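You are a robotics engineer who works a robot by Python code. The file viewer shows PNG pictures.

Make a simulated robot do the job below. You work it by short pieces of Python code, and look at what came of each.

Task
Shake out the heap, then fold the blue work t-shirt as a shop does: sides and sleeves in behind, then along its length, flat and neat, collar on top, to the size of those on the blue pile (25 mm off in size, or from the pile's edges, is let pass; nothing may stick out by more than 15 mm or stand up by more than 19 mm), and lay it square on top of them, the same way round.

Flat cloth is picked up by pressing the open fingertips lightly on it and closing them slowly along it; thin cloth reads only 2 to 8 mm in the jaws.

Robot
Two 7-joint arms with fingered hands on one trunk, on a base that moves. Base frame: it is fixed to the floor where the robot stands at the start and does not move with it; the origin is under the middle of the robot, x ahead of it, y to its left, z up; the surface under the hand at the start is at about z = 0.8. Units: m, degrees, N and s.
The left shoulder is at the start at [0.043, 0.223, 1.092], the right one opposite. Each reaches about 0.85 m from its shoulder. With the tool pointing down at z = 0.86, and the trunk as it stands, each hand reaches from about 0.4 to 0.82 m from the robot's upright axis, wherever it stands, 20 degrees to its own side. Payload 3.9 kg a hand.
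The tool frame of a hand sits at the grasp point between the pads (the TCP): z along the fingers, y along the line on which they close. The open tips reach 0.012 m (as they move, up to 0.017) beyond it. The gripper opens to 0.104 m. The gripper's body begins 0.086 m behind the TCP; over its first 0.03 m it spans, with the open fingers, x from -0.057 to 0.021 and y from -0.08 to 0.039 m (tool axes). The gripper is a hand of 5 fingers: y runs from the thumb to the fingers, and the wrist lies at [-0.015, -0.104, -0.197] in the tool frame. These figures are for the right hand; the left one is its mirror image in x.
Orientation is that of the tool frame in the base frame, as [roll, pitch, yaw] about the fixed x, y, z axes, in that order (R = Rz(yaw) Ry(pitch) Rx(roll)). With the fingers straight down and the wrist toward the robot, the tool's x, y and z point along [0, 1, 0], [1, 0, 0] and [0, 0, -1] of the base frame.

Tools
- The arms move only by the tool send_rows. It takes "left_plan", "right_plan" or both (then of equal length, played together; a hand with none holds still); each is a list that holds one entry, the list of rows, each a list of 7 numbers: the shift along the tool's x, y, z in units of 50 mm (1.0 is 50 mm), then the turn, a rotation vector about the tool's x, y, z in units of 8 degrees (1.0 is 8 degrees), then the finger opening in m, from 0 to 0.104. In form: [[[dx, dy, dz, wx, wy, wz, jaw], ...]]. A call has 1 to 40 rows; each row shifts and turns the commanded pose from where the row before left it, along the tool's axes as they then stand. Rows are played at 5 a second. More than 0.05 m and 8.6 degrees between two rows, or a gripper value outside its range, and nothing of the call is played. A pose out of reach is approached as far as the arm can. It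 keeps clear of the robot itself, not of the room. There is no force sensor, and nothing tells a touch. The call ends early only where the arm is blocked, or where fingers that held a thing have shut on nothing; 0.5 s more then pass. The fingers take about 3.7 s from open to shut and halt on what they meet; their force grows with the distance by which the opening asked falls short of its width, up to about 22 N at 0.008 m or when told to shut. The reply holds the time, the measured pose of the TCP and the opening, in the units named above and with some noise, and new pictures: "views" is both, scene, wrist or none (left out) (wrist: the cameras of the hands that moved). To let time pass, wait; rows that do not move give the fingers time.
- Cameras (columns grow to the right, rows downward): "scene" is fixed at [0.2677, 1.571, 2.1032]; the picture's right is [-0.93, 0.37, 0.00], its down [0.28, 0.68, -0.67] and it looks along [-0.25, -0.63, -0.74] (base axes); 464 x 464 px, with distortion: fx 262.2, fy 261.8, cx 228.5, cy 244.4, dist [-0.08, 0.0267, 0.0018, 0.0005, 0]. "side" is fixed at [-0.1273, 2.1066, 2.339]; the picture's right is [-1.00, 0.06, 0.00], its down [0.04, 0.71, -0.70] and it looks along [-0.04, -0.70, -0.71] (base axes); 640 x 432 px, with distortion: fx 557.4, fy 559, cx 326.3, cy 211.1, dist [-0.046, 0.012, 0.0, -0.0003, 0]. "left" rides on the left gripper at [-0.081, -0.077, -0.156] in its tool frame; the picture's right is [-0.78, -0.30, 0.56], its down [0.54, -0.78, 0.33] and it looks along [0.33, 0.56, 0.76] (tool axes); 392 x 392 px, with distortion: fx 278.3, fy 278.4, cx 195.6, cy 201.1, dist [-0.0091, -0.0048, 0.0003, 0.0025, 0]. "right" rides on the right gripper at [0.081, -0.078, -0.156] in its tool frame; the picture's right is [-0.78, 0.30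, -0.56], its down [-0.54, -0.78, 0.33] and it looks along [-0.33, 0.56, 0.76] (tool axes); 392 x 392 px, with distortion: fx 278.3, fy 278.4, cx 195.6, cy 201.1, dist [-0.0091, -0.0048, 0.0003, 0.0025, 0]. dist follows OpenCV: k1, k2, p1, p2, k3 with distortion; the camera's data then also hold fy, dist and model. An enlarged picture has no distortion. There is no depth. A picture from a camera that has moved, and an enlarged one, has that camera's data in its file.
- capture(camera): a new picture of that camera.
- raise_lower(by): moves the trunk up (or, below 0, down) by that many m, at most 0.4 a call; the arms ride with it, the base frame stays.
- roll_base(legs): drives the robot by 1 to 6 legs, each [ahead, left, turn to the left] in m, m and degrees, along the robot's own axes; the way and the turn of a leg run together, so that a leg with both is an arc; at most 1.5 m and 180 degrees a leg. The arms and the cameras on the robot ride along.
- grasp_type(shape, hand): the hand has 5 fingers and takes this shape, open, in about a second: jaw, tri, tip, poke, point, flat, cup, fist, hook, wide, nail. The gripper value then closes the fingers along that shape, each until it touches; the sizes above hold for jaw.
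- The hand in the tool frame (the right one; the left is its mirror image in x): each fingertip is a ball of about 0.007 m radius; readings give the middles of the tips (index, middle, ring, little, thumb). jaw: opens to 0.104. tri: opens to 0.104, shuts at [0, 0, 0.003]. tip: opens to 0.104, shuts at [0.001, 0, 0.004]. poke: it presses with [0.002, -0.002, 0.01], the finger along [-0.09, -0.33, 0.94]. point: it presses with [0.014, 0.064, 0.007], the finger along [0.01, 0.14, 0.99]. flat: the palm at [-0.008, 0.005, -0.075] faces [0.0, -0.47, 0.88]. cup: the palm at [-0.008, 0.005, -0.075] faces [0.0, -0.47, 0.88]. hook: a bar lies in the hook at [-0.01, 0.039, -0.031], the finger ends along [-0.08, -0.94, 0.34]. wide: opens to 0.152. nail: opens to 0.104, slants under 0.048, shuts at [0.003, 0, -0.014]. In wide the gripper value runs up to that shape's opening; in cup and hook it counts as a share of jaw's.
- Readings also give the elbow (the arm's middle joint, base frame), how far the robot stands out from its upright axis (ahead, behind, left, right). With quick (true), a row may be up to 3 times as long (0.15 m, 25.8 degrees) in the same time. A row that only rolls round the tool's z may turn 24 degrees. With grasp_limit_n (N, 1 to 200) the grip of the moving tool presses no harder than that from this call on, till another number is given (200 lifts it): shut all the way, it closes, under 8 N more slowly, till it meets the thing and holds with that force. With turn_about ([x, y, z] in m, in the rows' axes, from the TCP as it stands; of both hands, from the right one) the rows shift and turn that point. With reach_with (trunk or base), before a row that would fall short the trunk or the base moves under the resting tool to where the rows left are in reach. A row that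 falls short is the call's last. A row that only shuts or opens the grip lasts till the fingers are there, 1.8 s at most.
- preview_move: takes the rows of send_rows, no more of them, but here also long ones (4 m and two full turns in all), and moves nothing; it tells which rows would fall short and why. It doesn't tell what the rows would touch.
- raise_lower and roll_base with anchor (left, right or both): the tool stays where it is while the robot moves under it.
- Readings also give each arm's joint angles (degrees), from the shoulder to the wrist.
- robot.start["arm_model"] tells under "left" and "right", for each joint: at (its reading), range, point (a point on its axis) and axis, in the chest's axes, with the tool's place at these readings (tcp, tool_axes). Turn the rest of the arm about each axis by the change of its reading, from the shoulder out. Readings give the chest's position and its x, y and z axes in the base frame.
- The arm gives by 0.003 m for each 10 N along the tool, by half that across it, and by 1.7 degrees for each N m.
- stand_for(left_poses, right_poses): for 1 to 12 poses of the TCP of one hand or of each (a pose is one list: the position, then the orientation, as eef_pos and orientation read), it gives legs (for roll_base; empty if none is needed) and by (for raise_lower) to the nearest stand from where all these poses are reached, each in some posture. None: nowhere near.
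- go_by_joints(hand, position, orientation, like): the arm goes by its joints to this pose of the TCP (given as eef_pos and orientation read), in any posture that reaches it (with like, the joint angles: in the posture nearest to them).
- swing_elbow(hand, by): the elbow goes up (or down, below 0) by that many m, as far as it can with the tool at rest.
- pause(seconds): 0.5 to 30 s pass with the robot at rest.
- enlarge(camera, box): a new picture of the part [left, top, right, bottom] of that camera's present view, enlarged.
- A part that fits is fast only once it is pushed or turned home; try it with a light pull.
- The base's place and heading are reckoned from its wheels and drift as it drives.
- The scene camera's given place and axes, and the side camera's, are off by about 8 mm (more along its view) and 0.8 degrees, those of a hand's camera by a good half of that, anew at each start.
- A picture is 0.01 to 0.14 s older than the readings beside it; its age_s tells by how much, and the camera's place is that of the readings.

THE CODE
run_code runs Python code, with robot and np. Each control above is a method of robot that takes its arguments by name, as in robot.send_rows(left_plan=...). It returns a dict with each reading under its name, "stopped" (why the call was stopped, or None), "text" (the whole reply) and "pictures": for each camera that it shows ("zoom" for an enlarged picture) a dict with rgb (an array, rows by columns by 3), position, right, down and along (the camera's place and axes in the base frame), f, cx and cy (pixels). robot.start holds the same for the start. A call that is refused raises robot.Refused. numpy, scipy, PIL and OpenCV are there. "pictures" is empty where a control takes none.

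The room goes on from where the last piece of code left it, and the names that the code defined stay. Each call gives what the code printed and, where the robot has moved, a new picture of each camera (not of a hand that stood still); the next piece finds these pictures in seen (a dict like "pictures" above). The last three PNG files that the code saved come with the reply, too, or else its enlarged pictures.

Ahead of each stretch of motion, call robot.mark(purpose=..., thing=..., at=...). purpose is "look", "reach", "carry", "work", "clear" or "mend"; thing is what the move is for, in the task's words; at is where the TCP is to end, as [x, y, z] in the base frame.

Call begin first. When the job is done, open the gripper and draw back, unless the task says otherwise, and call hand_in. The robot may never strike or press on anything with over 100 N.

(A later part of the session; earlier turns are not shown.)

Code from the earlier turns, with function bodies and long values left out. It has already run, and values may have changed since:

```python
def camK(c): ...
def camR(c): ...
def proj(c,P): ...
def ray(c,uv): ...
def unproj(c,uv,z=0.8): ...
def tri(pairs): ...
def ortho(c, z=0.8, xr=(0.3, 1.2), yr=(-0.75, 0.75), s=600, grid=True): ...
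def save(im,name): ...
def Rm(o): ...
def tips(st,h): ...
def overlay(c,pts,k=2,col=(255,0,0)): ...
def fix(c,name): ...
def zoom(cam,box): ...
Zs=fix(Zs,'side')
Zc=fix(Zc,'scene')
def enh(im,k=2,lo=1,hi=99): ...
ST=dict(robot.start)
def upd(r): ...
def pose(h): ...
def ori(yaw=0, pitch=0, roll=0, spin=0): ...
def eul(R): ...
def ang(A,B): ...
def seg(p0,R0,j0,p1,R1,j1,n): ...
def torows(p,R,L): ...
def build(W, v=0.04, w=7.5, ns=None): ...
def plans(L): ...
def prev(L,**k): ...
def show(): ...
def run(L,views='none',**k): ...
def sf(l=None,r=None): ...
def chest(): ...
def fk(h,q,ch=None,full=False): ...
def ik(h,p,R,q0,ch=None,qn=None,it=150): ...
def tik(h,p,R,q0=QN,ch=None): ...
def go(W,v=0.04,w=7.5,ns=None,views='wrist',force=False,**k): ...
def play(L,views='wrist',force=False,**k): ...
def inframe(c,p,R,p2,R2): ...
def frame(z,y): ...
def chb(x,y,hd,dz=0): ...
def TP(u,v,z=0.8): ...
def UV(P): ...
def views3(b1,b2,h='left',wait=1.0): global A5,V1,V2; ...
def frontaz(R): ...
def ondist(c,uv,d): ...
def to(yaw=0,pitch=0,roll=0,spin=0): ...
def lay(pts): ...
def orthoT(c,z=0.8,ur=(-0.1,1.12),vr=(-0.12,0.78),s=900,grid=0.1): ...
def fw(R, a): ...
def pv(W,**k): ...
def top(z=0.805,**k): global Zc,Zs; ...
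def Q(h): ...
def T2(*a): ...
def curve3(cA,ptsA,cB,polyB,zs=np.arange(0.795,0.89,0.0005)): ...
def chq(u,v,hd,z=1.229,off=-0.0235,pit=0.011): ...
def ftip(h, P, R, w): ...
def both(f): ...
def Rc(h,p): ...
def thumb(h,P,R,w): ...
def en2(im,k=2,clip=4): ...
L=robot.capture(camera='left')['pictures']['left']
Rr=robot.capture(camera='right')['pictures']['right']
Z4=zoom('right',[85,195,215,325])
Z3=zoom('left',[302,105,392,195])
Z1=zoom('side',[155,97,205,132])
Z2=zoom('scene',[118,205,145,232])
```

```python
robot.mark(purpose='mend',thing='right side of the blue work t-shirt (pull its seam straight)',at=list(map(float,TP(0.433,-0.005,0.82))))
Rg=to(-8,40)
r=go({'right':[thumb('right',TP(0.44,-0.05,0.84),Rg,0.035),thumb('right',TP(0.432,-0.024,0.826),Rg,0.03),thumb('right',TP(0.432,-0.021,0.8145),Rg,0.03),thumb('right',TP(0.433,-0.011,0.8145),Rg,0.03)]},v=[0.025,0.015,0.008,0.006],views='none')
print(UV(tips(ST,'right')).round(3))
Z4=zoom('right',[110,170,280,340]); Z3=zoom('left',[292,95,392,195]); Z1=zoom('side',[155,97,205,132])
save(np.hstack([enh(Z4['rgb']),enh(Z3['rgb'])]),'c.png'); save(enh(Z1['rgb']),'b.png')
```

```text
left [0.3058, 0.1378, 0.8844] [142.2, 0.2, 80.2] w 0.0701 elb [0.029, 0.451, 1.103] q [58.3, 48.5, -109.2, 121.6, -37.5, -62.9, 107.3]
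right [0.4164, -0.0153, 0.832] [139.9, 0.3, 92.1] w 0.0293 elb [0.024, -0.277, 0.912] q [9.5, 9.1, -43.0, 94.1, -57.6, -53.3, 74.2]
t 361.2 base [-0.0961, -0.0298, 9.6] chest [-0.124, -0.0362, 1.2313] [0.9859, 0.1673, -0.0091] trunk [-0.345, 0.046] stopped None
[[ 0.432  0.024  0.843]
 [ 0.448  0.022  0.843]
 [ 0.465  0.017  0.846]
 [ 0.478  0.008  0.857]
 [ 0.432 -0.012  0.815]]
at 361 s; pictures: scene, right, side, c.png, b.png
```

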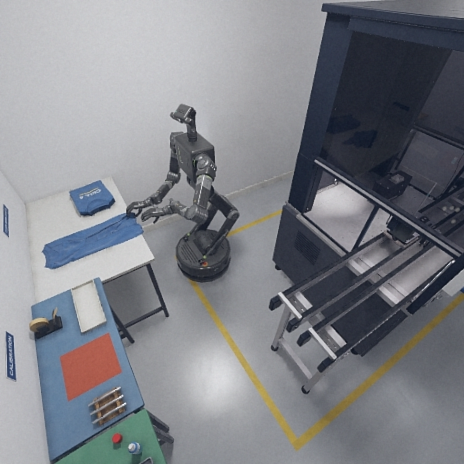

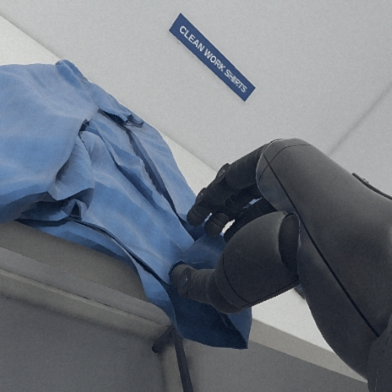

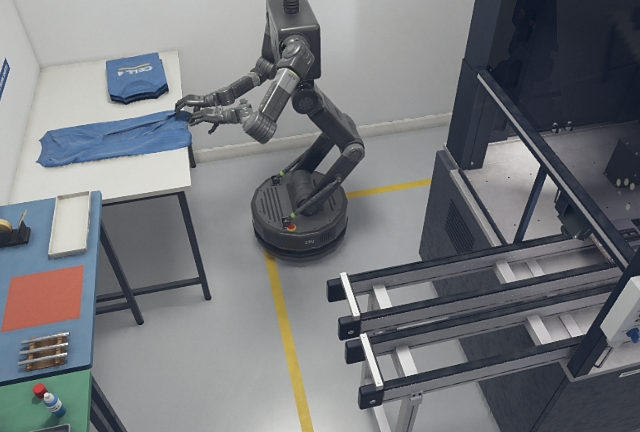

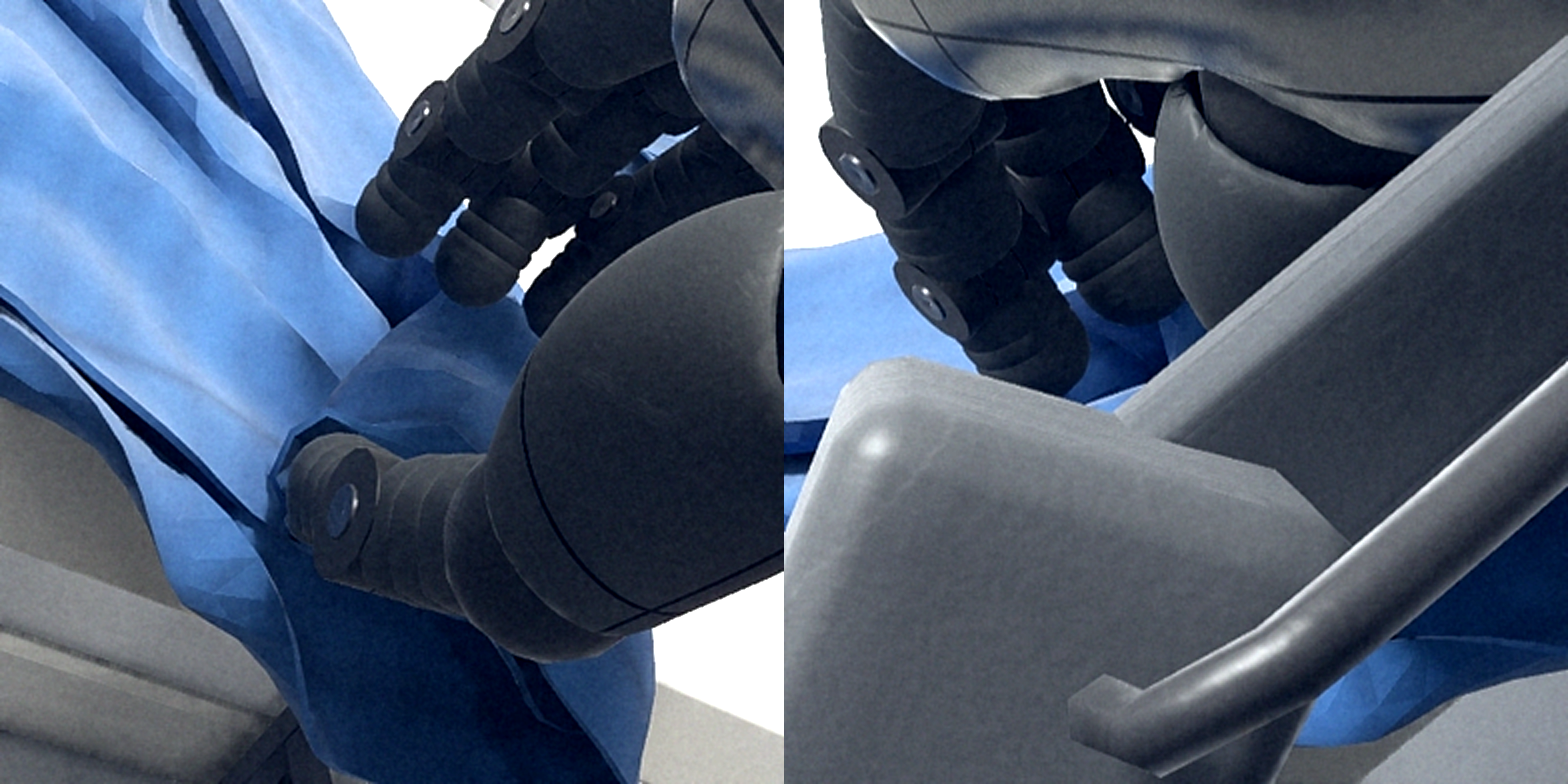

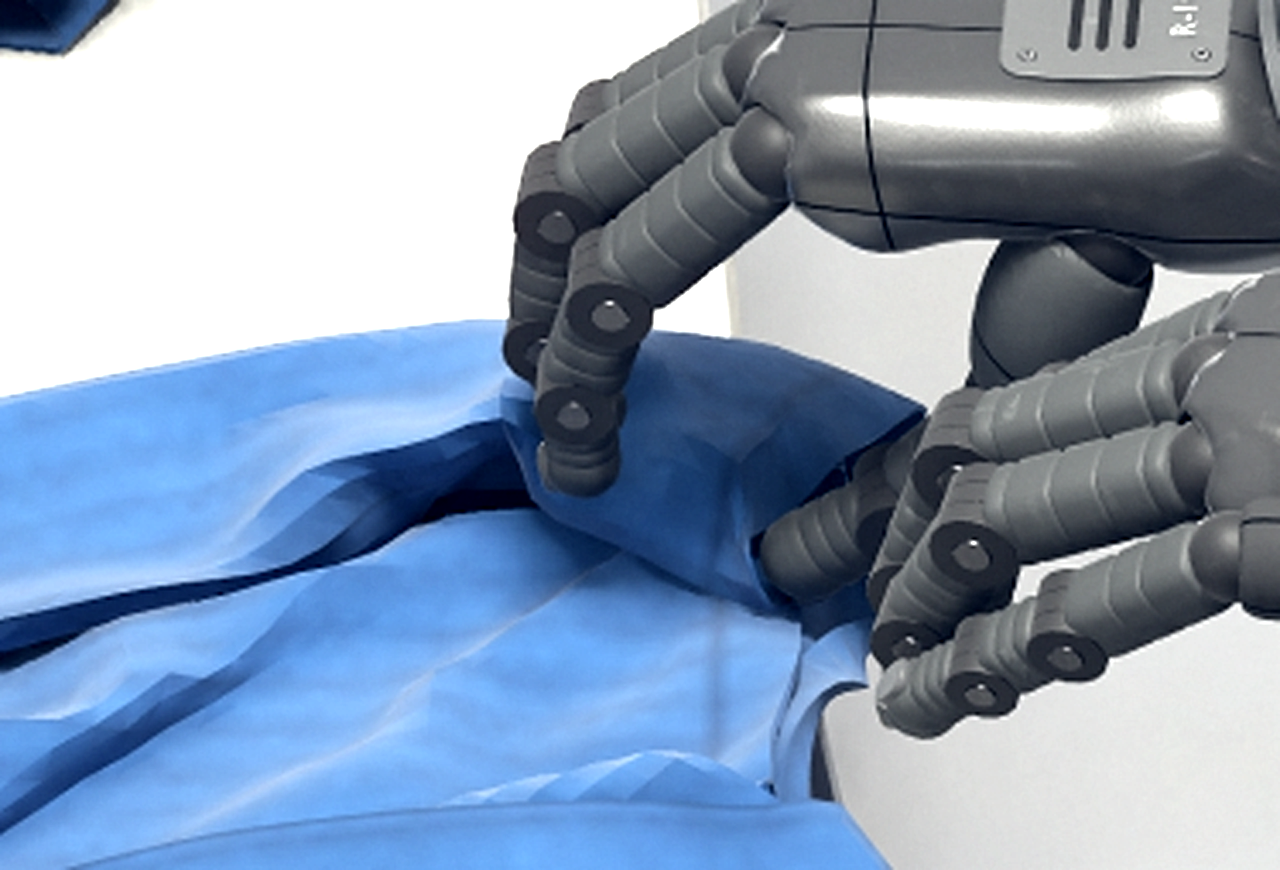

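```python
Rg2=to(-3,30)
W={'right':[thumb('right',TP(0.433,-0.008,0.815),Rg2,0.022),thumb('right',TP(0.433,-0.008,0.815),Rg2,0.0),(None,None,0.0)],
   'left':[(TP(0.245,-0.06,0.885),to(-22,37),0.085),ftip('left',TP(0.272,0.04,0.86),to(-22,38),0.098),None]}
r=go(W,ns=[4,5,3],views='none')
print(UV(tips(ST,'right')).round(3)); print(UV(tips(ST,'left')).round(3))
Z4=zoom('right',[110,170,280,340]); Z3=zoom('left',[150,60,392,302]); Z1=zoom('side',[155,97,205,132])
save(np.hstack([enh(Z4['rgb']),enh(Z3['rgb'])]),'c.png'); save(enh(Z1['rgb']),'b.png')
```

```text
left [0.3766, 0.1585, 0.8296] [142.2, 0.0, 78.1] w 0.0984 elb [0.048, 0.431, 1.088] q [57.5, 43.1, -107.0, 100.9, -43.2, -48.5, 118.2]
right [0.4103, -0.0146, 0.8218] [149.9, -0.4, 97.2] w 0.0 elb [0.037, -0.292, 0.916] q [11.5, 12.0, -41.9, 98.3, -37.6, -54.2, 60.8]
t 364.7 base [-0.0961, -0.0298, 9.6] chest [-0.1235, -0.0363, 1.2305] [0.9859, 0.1673, -0.0097] trunk [-0.345, 0.046] stopped None
[[ 0.428  0.007  0.82 ]
 [ 0.443  0.001  0.819]
 [ 0.461 -0.004  0.821]
 [ 0.475 -0.008  0.833]
 [ 0.434  0.     0.821]]
[[ 0.28   0.037  0.861]
 [ 0.264  0.043  0.861]
 [ 0.247  0.047  0.865]
 [ 0.229  0.042  0.878]
 [ 0.24  -0.045  0.793]]
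at 365 s; pictures: scene, right, left, side, c.png, b.png
```

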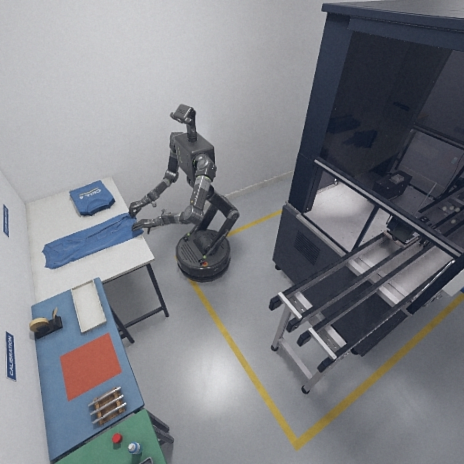

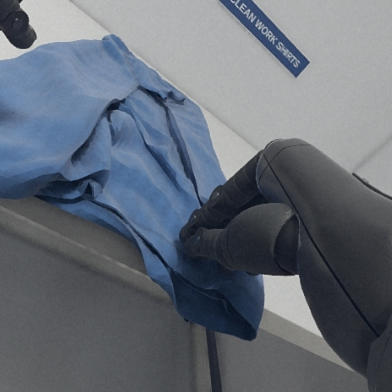

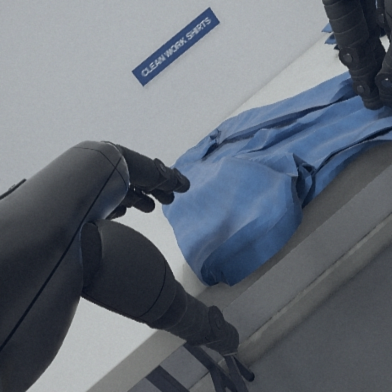

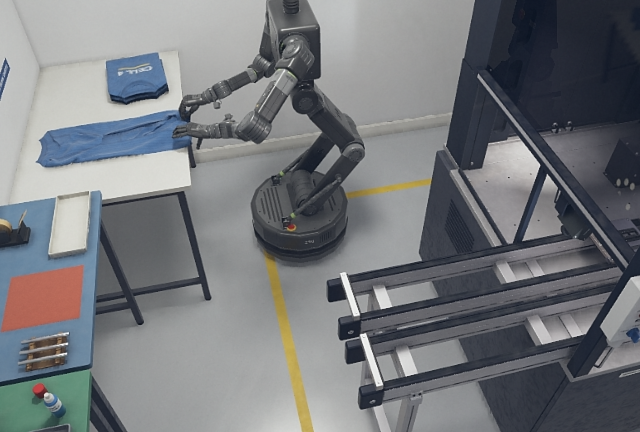

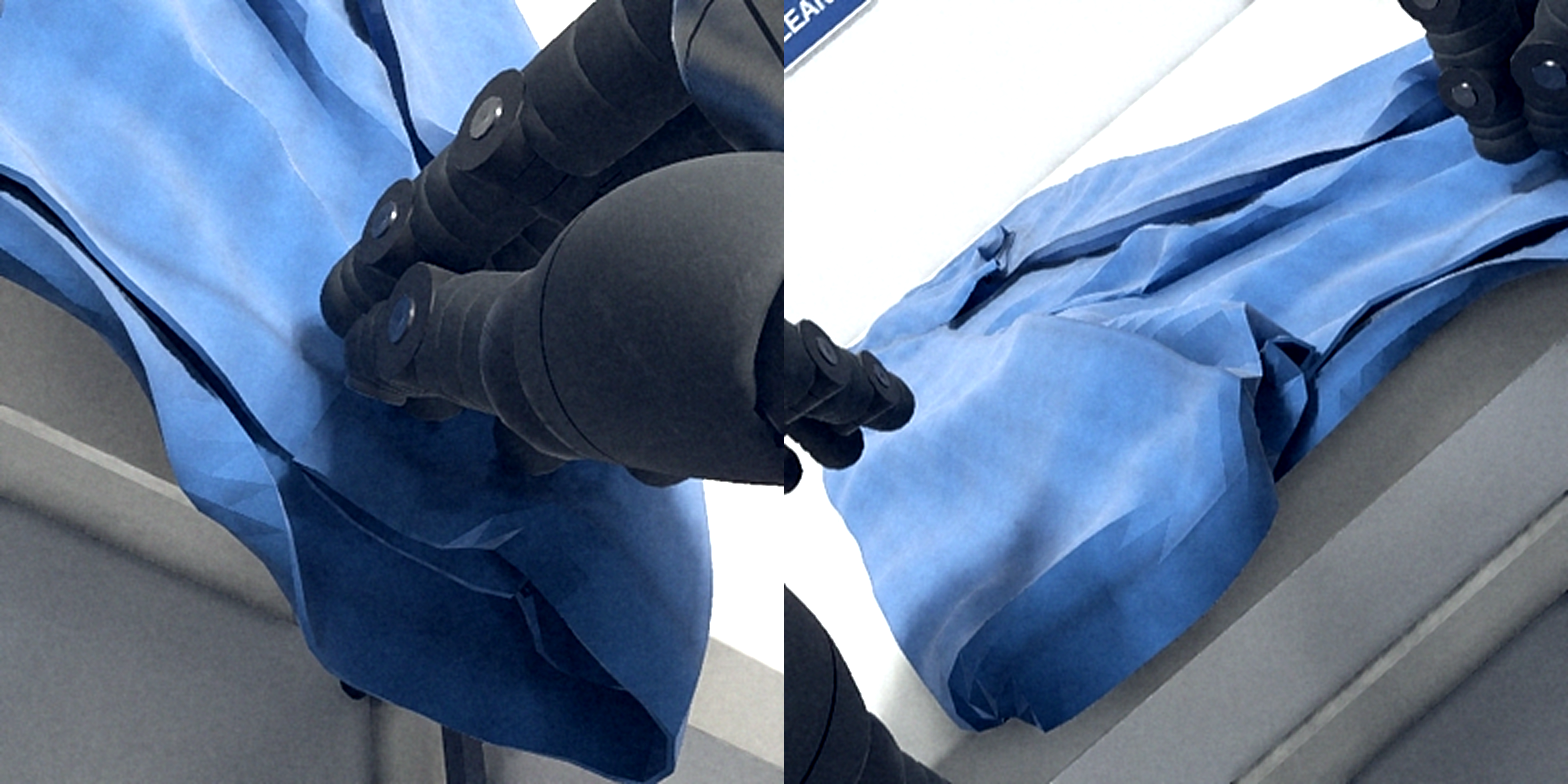

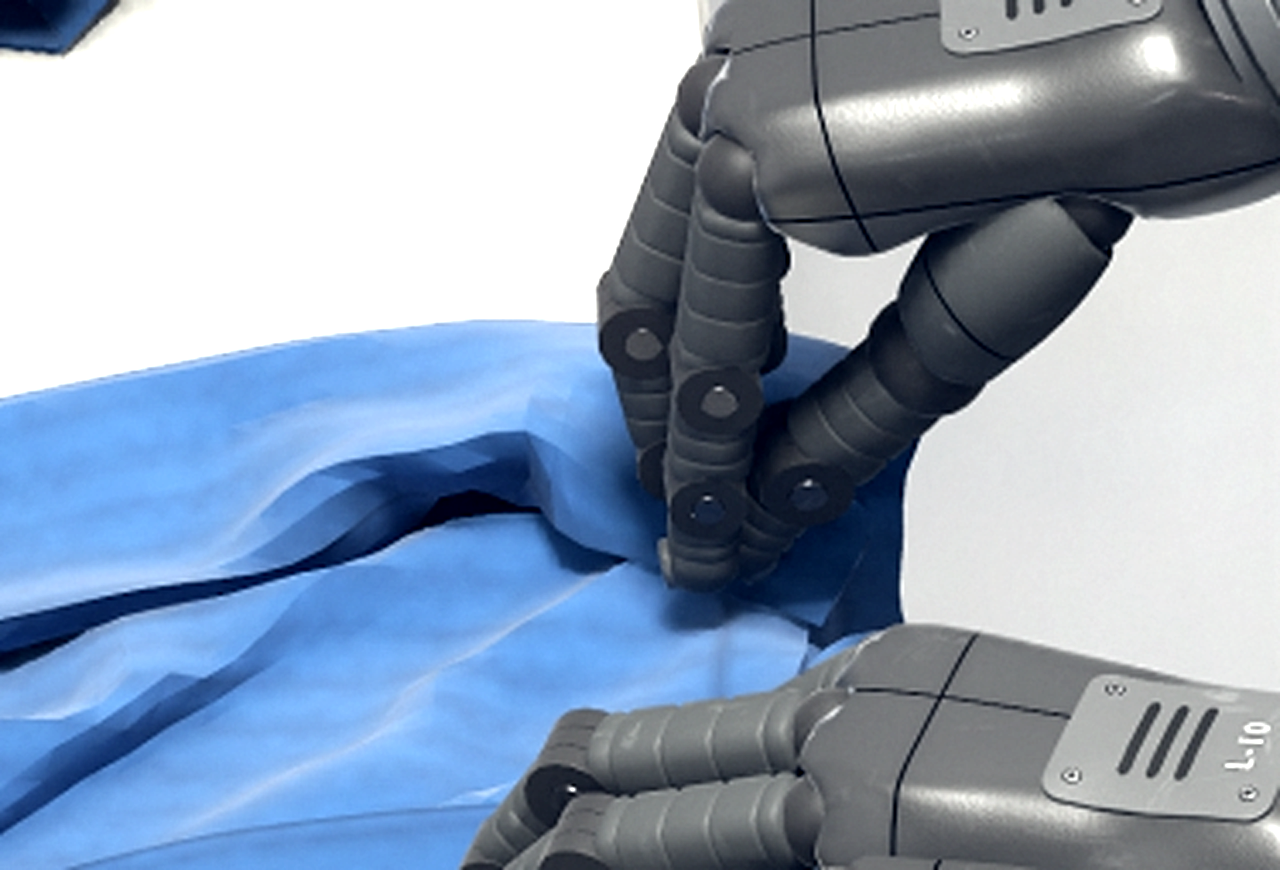

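```python
W={'right':[(TP(0.44,-0.01,0.86),to(3,33),0.015),(TP(0.53,-0.05,0.875),to(20,38),0.06)],
   'left':[(TP(0.27,0.005,0.875),to(-38,40),0.075),(TP(0.34,0.02,0.885),to(-62,42),0.04)]}
r=go(W,v=0.025,ns=[5,7],views='none')
print(UV(tips(ST,'left')).round(3))
Z4=zoom('right',[30,130,230,330]); Z3=zoom('left',[150,150,330,330]); Z1=zoom('side',[155,97,205,132]);Z2=zoom('scene',[112,203,142,233])
save(np.hstack([enh(Z4['rgb']),enh(Z3['rgb'])]),'c.png'); save(enh(Z1['rgb']),'b.png'); save(enh(Z2['rgb']),'a.png')
```

```text
NOT RUN: left hand would fall short: row 11, 12 (row 11: joint 7 at its end (1 is at the shoulder); short by 0.009 m and 3.0 degrees; another posture of the arm reaches the last pose; with reach_with the robot looks for a place from which the rows are in reach)
left fingertips at the last pose, as now bent (base frame): [[0.437, 0.042, 0.92], [0.451, 0.053, 0.92], [0.463, 0.065, 0.923], [0.466, 0.085, 0.936], [0.39, 0.113, 0.845]]
right fingertips at the last pose, as now bent (base frame): [[0.384, -0.109, 0.875], [0.388, -0.125, 0.872], [0.393, -0.143, 0.874], [0.396, -0.158, 0.886], [0.383, -0.118, 0.873]]
[[ 0.28   0.037  0.861]
 [ 0.264  0.043  0.861]
 [ 0.247  0.047  0.865]
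 [ 0.229  0.042  0.878]
 [ 0.24  -0.045  0.793]]
at 367 s; pictures: scene, side, c.png, b.png, a.png
```

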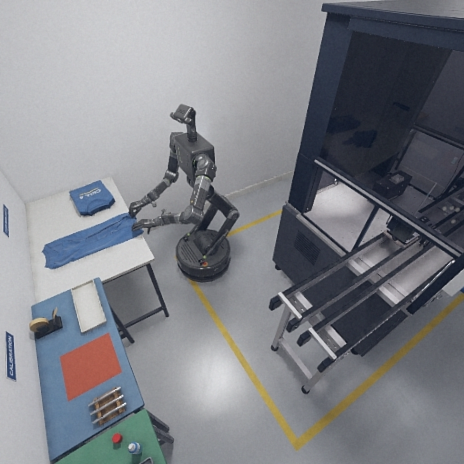

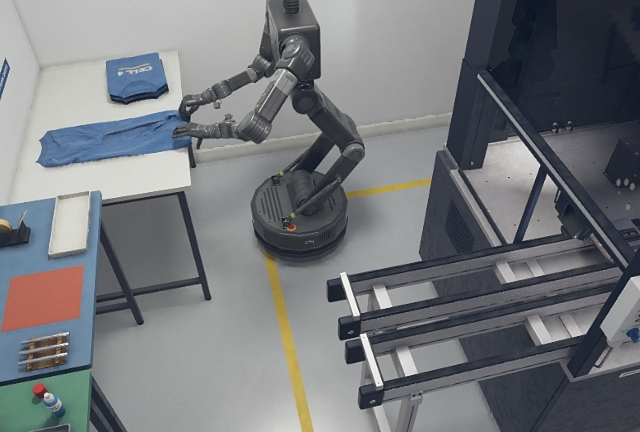

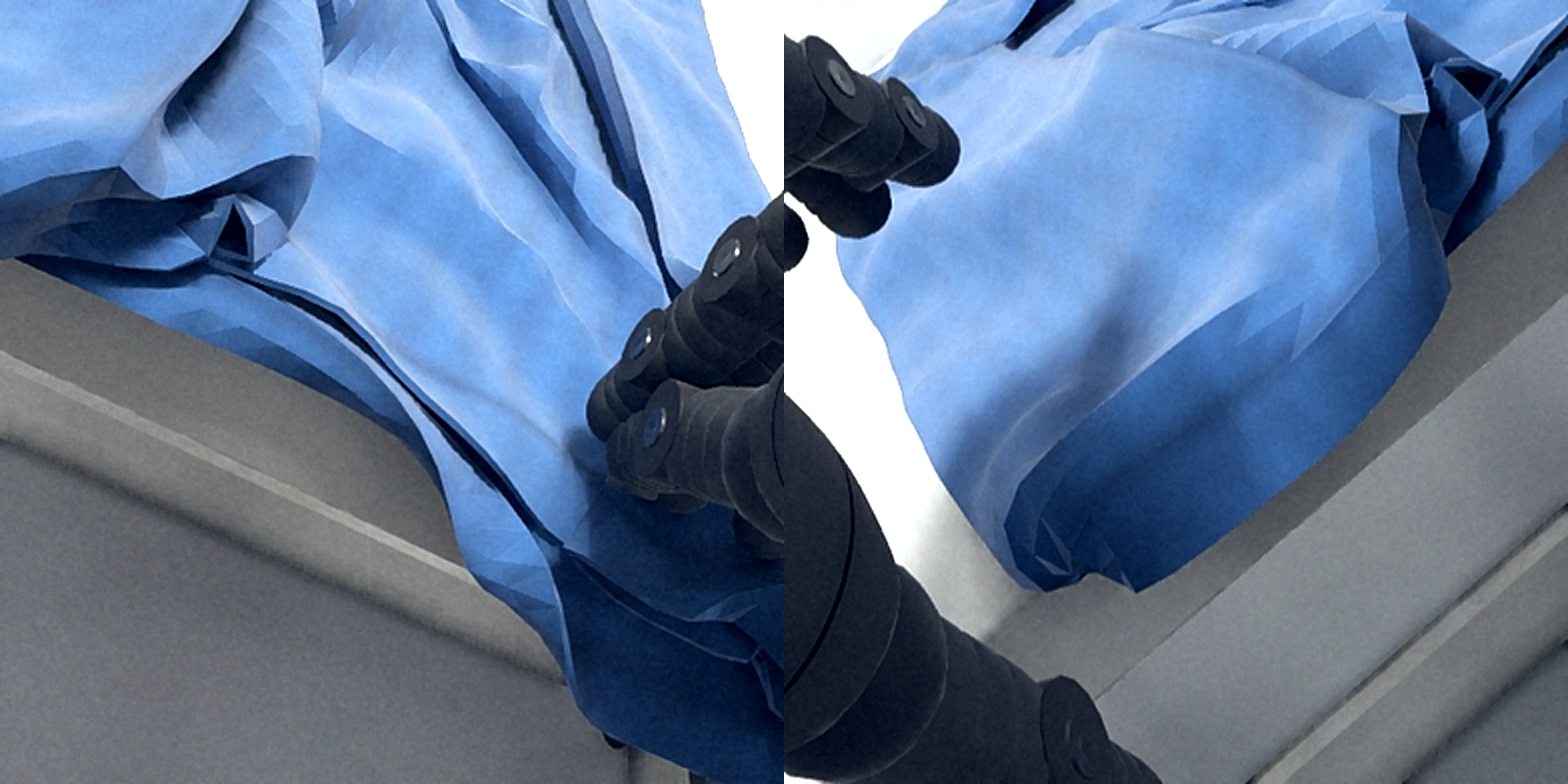

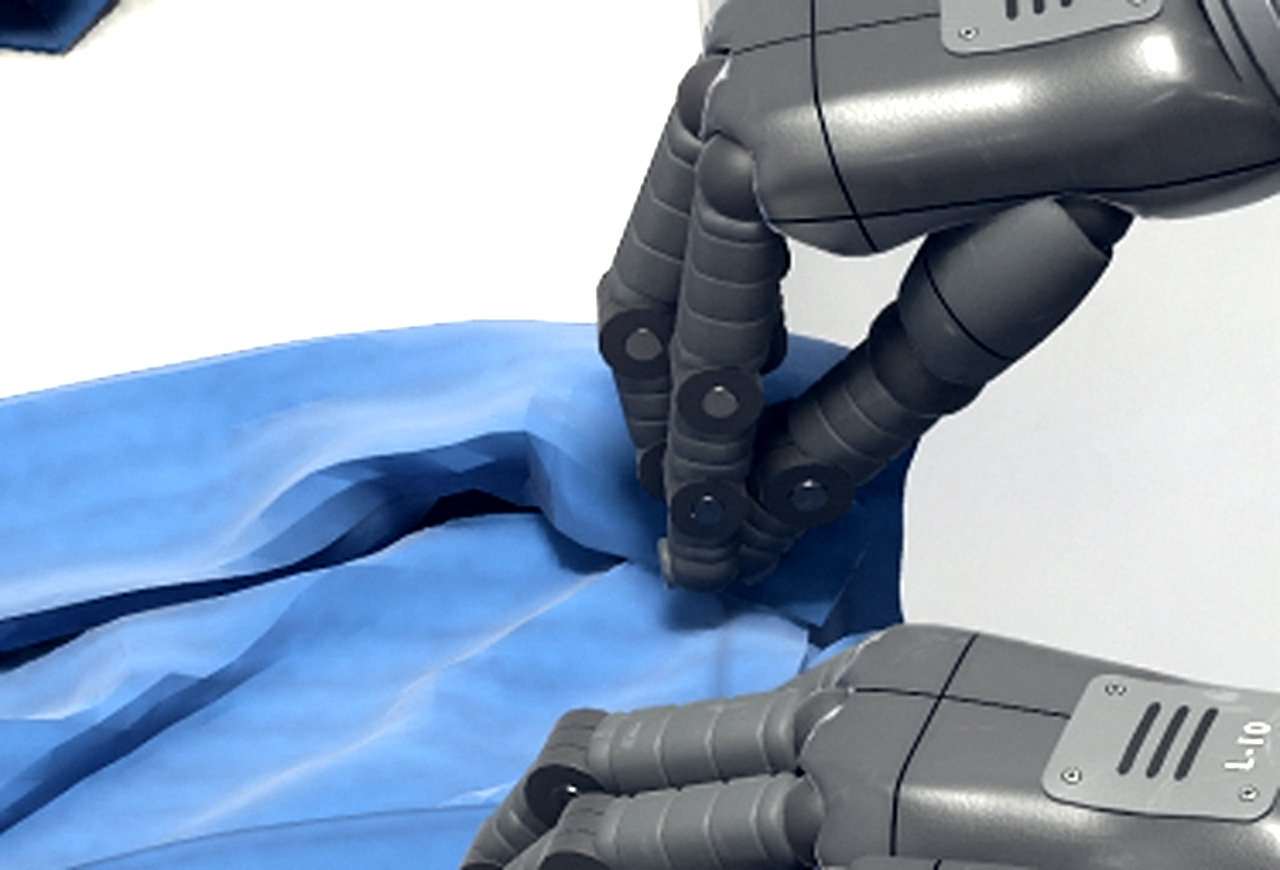

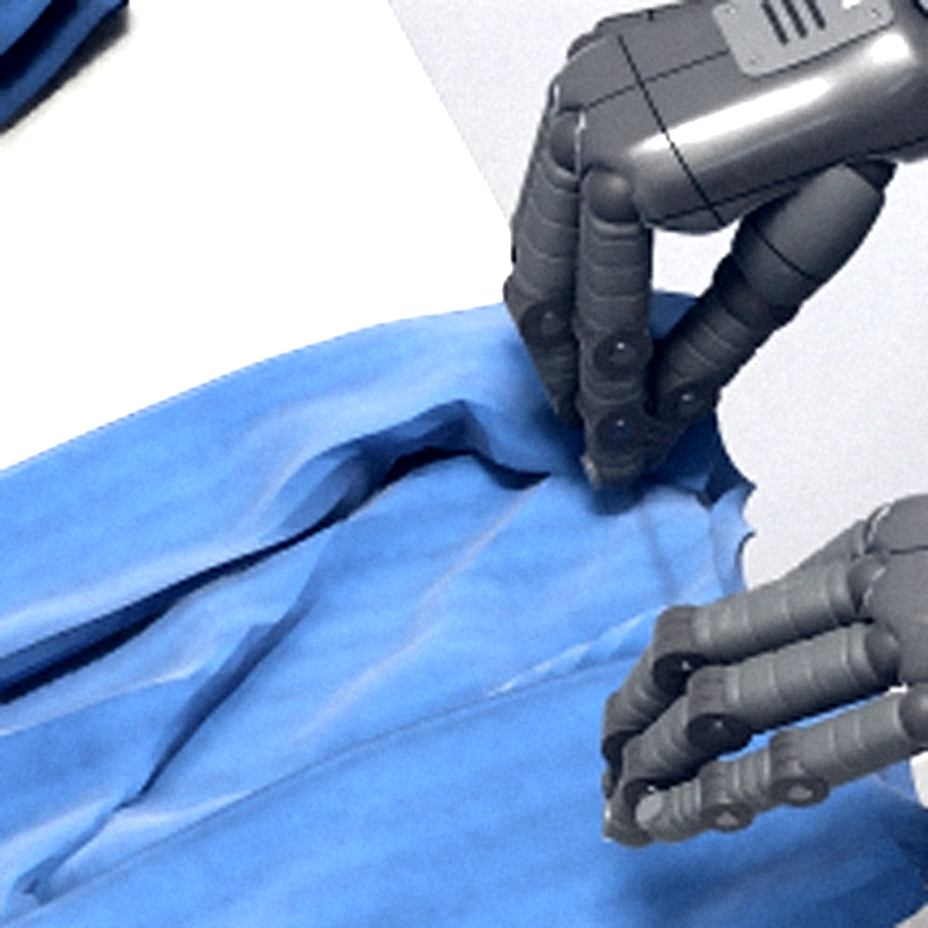

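```python
q=np.array(ST['left_joint angles'])
for P,Rq in ((TP(0.26,0.0,0.875),to(-32,26)),(TP(0.30,0.01,0.885),to(-50,20)),(TP(0.34,0.02,0.885),to(-66,24)),(TP(0.39,0.03,0.86),to(-72,32)),(TP(0.46,0.05,0.835),to(-72,38)),(TP(0.41,0.02,0.84),to(-72,38))):
    q=tik('left',P,Rq,q)
pv({'left':[(TP(0.26,0.0,0.875),to(-32,24),0.07),(TP(0.30,0.01,0.885),to(-50,16),0.05),(TP(0.34,0.02,0.885),to(-68,22),0.04),(TP(0.39,0.03,0.86),to(-72,32),0.04),(TP(0.46,0.05,0.835),to(-72,38),0.04)],'right':[(TP(0.44,-0.01,0.86),to(3,33),0.015),(TP(0.53,-0.05,0.875),to(20,38),0.06),(TP(0.56,-0.06,0.875),to(20,38),0.06),None,None]})
```

```text
left [0.38 0.16 0.88] [  79.   45. -118.  106.  -19.  -33.  108.] err 0.0 0.0 elb [0.07 0.45 1.17]
left [0.4  0.12 0.88] [  89.   37. -125.   96.  -16.  -10.  107.] err 0.0 0.0 elb [0.11 0.42 1.21]
left [0.42 0.08 0.88] [  78.   34. -110.   83.  -19.   12.   95.] err 0.0 0.0 elb [0.12 0.4  1.16]
left [0.43 0.03 0.86] [ 65.  26. -95.  68. -16.  23.  80.] err 0.0 0.0 elb [0.12 0.36 1.1 ]
left [ 0.47 -0.03  0.84] [ 57.  11. -86.  48. -14.  30.  69.] err 0.0 0.0 elb [0.14 0.28 1.05]
left [0.43 0.01 0.84] [ 56.  23. -86.  64. -14.  26.  69.] err 0.0 0.0 elb [0.11 0.34 1.06]
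['every row is in reach']
at 369 s; pictures: scene, side
```

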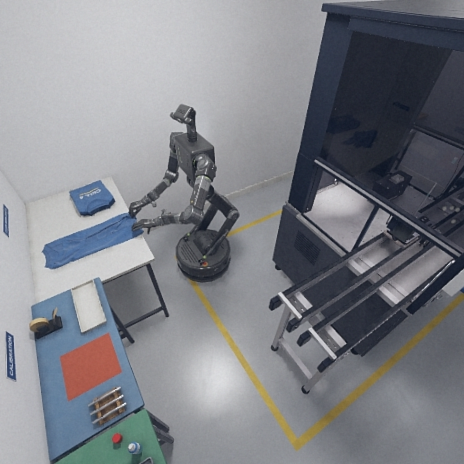

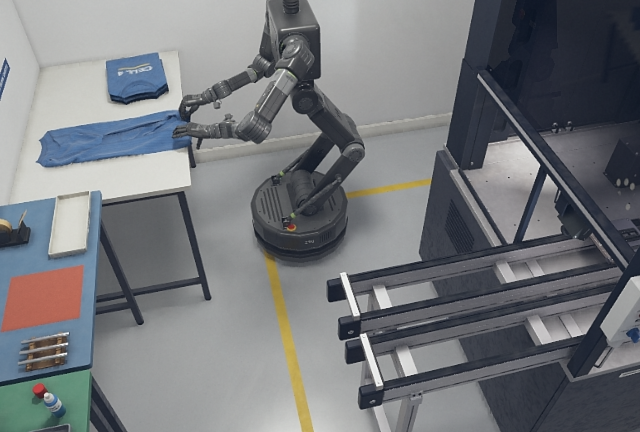

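```python
W={'left':[(TP(0.258,-0.008,0.878),to(-32,25),0.075),(TP(0.30,0.015,0.888),to(-50,16),0.052),(TP(0.35,0.03,0.88),to(-68,22),0.034),(TP(0.405,0.04,0.858),to(-72,32),0.034)],
   'right':[(TP(0.44,-0.008,0.86),to(3,33),0.015),(TP(0.51,-0.04,0.878),to(15,38),0.04),(TP(0.56,-0.06,0.875),to(20,38),0.06),None]}
r=go(W,v=0.025,views='none')
print(UV(tips(ST,'left')).round(3))
Z4=zoom('right',[0,90,200,290]); Z3=zoom('left',[150,150,350,350]); Z1=zoom('side',[155,97,205,132]);Z2=zoom('scene',[112,203,142,233])
save(np.hstack([enh(Z4['rgb']),enh(Z3['rgb'])]),'c.png'); save(enh(Z1['rgb']),'b.png'); save(enh(Z2['rgb']),'a.png')
```

```text
left [0.4462, 0.0205, 0.8579] [148.3, 0.0, 28.2] w 0.0332 elb [0.139, 0.344, 1.107] q [67.5, 22.9, -100.1, 64.6, -6.2, 23.3, 73.7]
right [0.3756, -0.1499, 0.8749] [142.1, 0.1, 120.1] w 0.0588 elb [0.003, -0.486, 1.008] q [-1.3, 48.9, -31.4, 116.5, -21.3, -22.0, 63.6]
t 374.9 base [-0.0962, -0.0298, 9.6] chest [-0.1229, -0.0382, 1.231] [0.9859, 0.1673, -0.0098] trunk [-0.345, 0.046] stopped None
[[0.428 0.04  0.868]
 [0.423 0.057 0.867]
 [0.417 0.072 0.871]
 [0.406 0.085 0.882]
 [0.386 0.033 0.842]]
at 375 s; pictures: scene, right, left, side, c.png, b.png, a.png
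```

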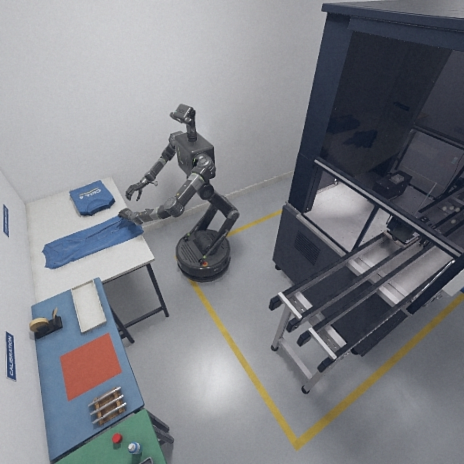

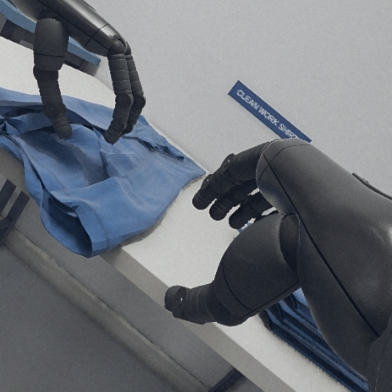

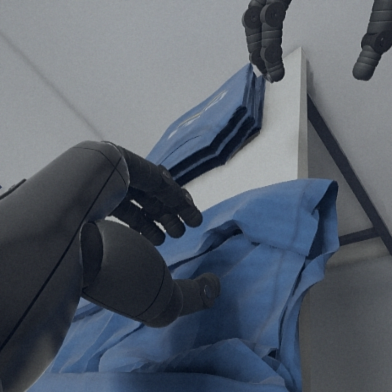

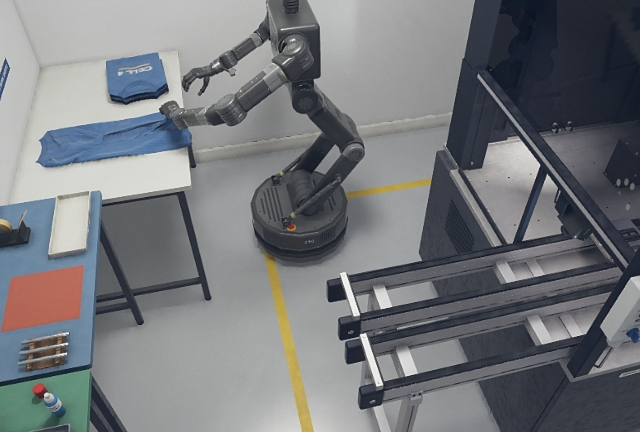

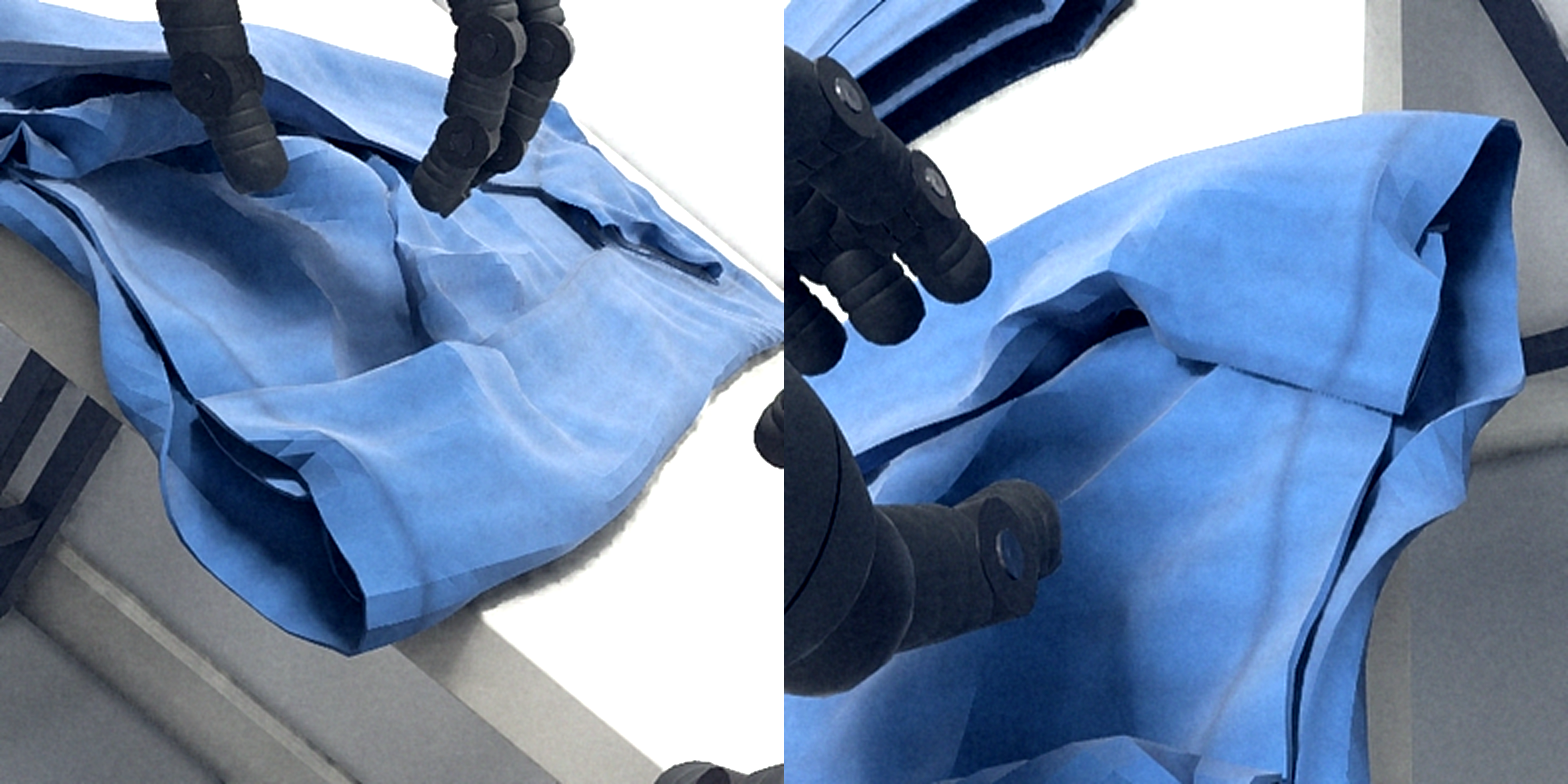

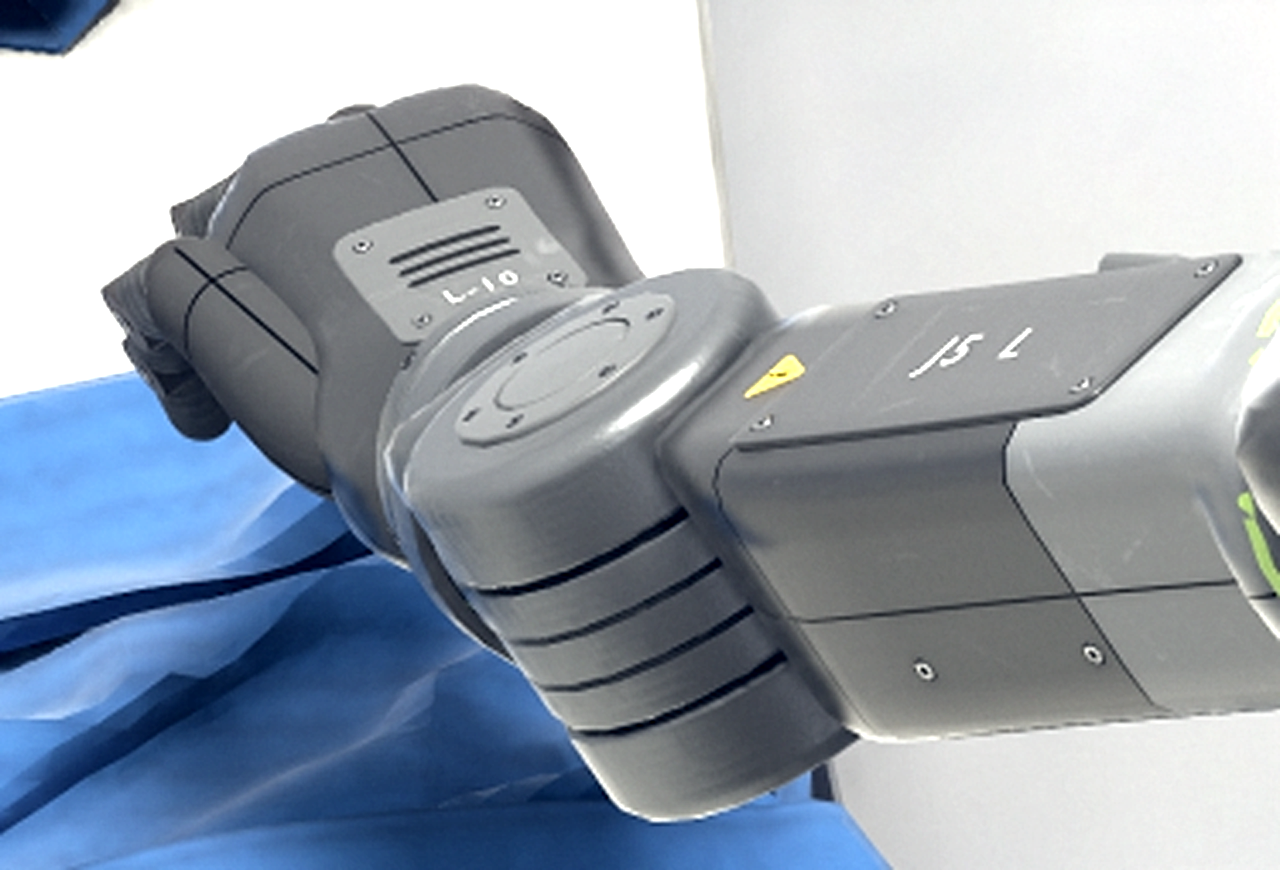

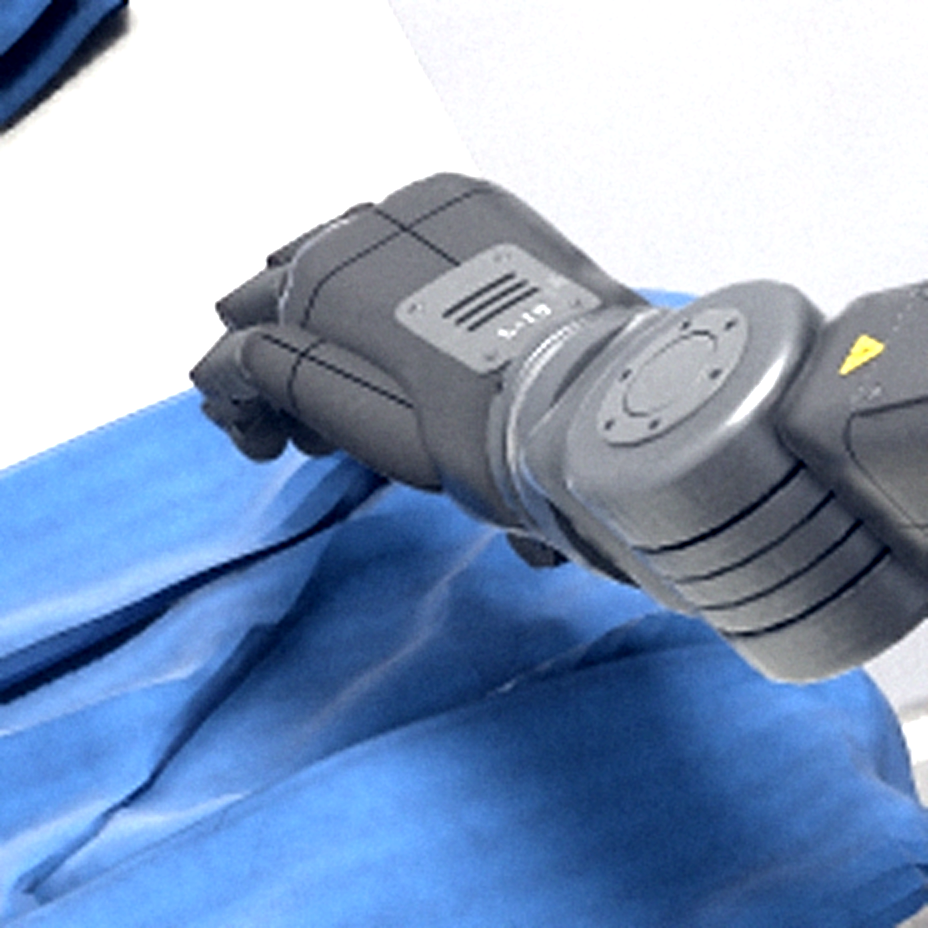

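```python
K=T2((Z4,(450,342)),(Z3,(326,270)))
C=T2((Z4,(197,400)),(Z3,(622,413)))
D=T2((Z4,(330,382)),(Z3,(430,365)))
for px in ((345,290),(355,325),(215,320),(270,360),(300,300)):
    print(px,[UV(unproj(Z3,np.array([px])/2,z)).round(3)[0] for z in (0.805,0.815,0.825,0.835)])
```

```text
[0.456 0.035 0.839] [array([-2.8,  1.8]), array([-3.3, -2.6])]
[ 0.429 -0.013  0.806] [array([-4.6,  1.7]), array([-5.5, -3.4])]
[0.442 0.02  0.816] [array([-0.1,  0.1]), array([-0.2, -0.2])]
(345, 290) [array([0.492, 0.059, 0.805]), array([0.478, 0.049, 0.815]), array([0.464, 0.039, 0.825]), array([0.45 , 0.029, 0.835])]
(355, 325) [array([0.477, 0.053, 0.805]), array([0.464, 0.043, 0.815]), array([0.451, 0.034, 0.825]), array([0.438, 0.024, 0.835])]
(215, 320) [array([0.501, 0.108, 0.805]), array([0.486, 0.094, 0.815]), array([0.472, 0.081, 0.825]), array([0.457, 0.068, 0.835])]
(270, 360) [array([0.475, 0.079, 0.805]), array([0.462, 0.068, 0.815]), array([0.449, 0.057, 0.825]), array([0.436, 0.045, 0.835])]
(300, 300) [array([0.495, 0.075, 0.805]), array([0.481, 0.064, 0.815]), array([0.466, 0.053, 0.825]), array([0.452, 0.042, 0.835])]
at 375 s; pictures: none, as the robot has not moved
```

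```python
Rg=to(-72,38)
r=go({'left':[thumb('left',TP(0.43,0.039,0.8225),Rg,0.044),thumb('left',TP(0.463,0.046,0.8175),Rg,0.044)]},v=[0.016,0.009],views='none')
print(UV(tips(ST,'left')).round(3))
Z4=zoom('right',[0,90,200,290]); Z3=zoom('left',[130,170,310,350])
save(np.hstack([enh(Z4['rgb']),enh(Z3['rgb'])]),'c.png')
```

```text
left [0.4727, -0.0556, 0.8391] [141.8, -0.3, 28.0] w 0.0428 elb [0.15, 0.264, 1.063] q [59.6, 8.4, -91.0, 46.3, -5.1, 29.0, 65.1]
right [0.3757, -0.1504, 0.8748] [142.1, 0.1, 120.1] w 0.0588 elb [0.003, -0.486, 1.008] q [-1.2, 48.9, -31.4, 116.5, -21.3, -22.0, 63.6]
t 376.9 base [-0.0961, -0.0298, 9.6] chest [-0.1227, -0.039, 1.2311] [0.9859, 0.1673, -0.0098] trunk [-0.345, 0.046] stopped None
[[0.51  0.054 0.854]
 [0.505 0.07  0.854]
 [0.497 0.084 0.857]
 [0.487 0.097 0.868]
 [0.463 0.046 0.817]]
at 377 s; pictures: scene, left, side, c.png
```

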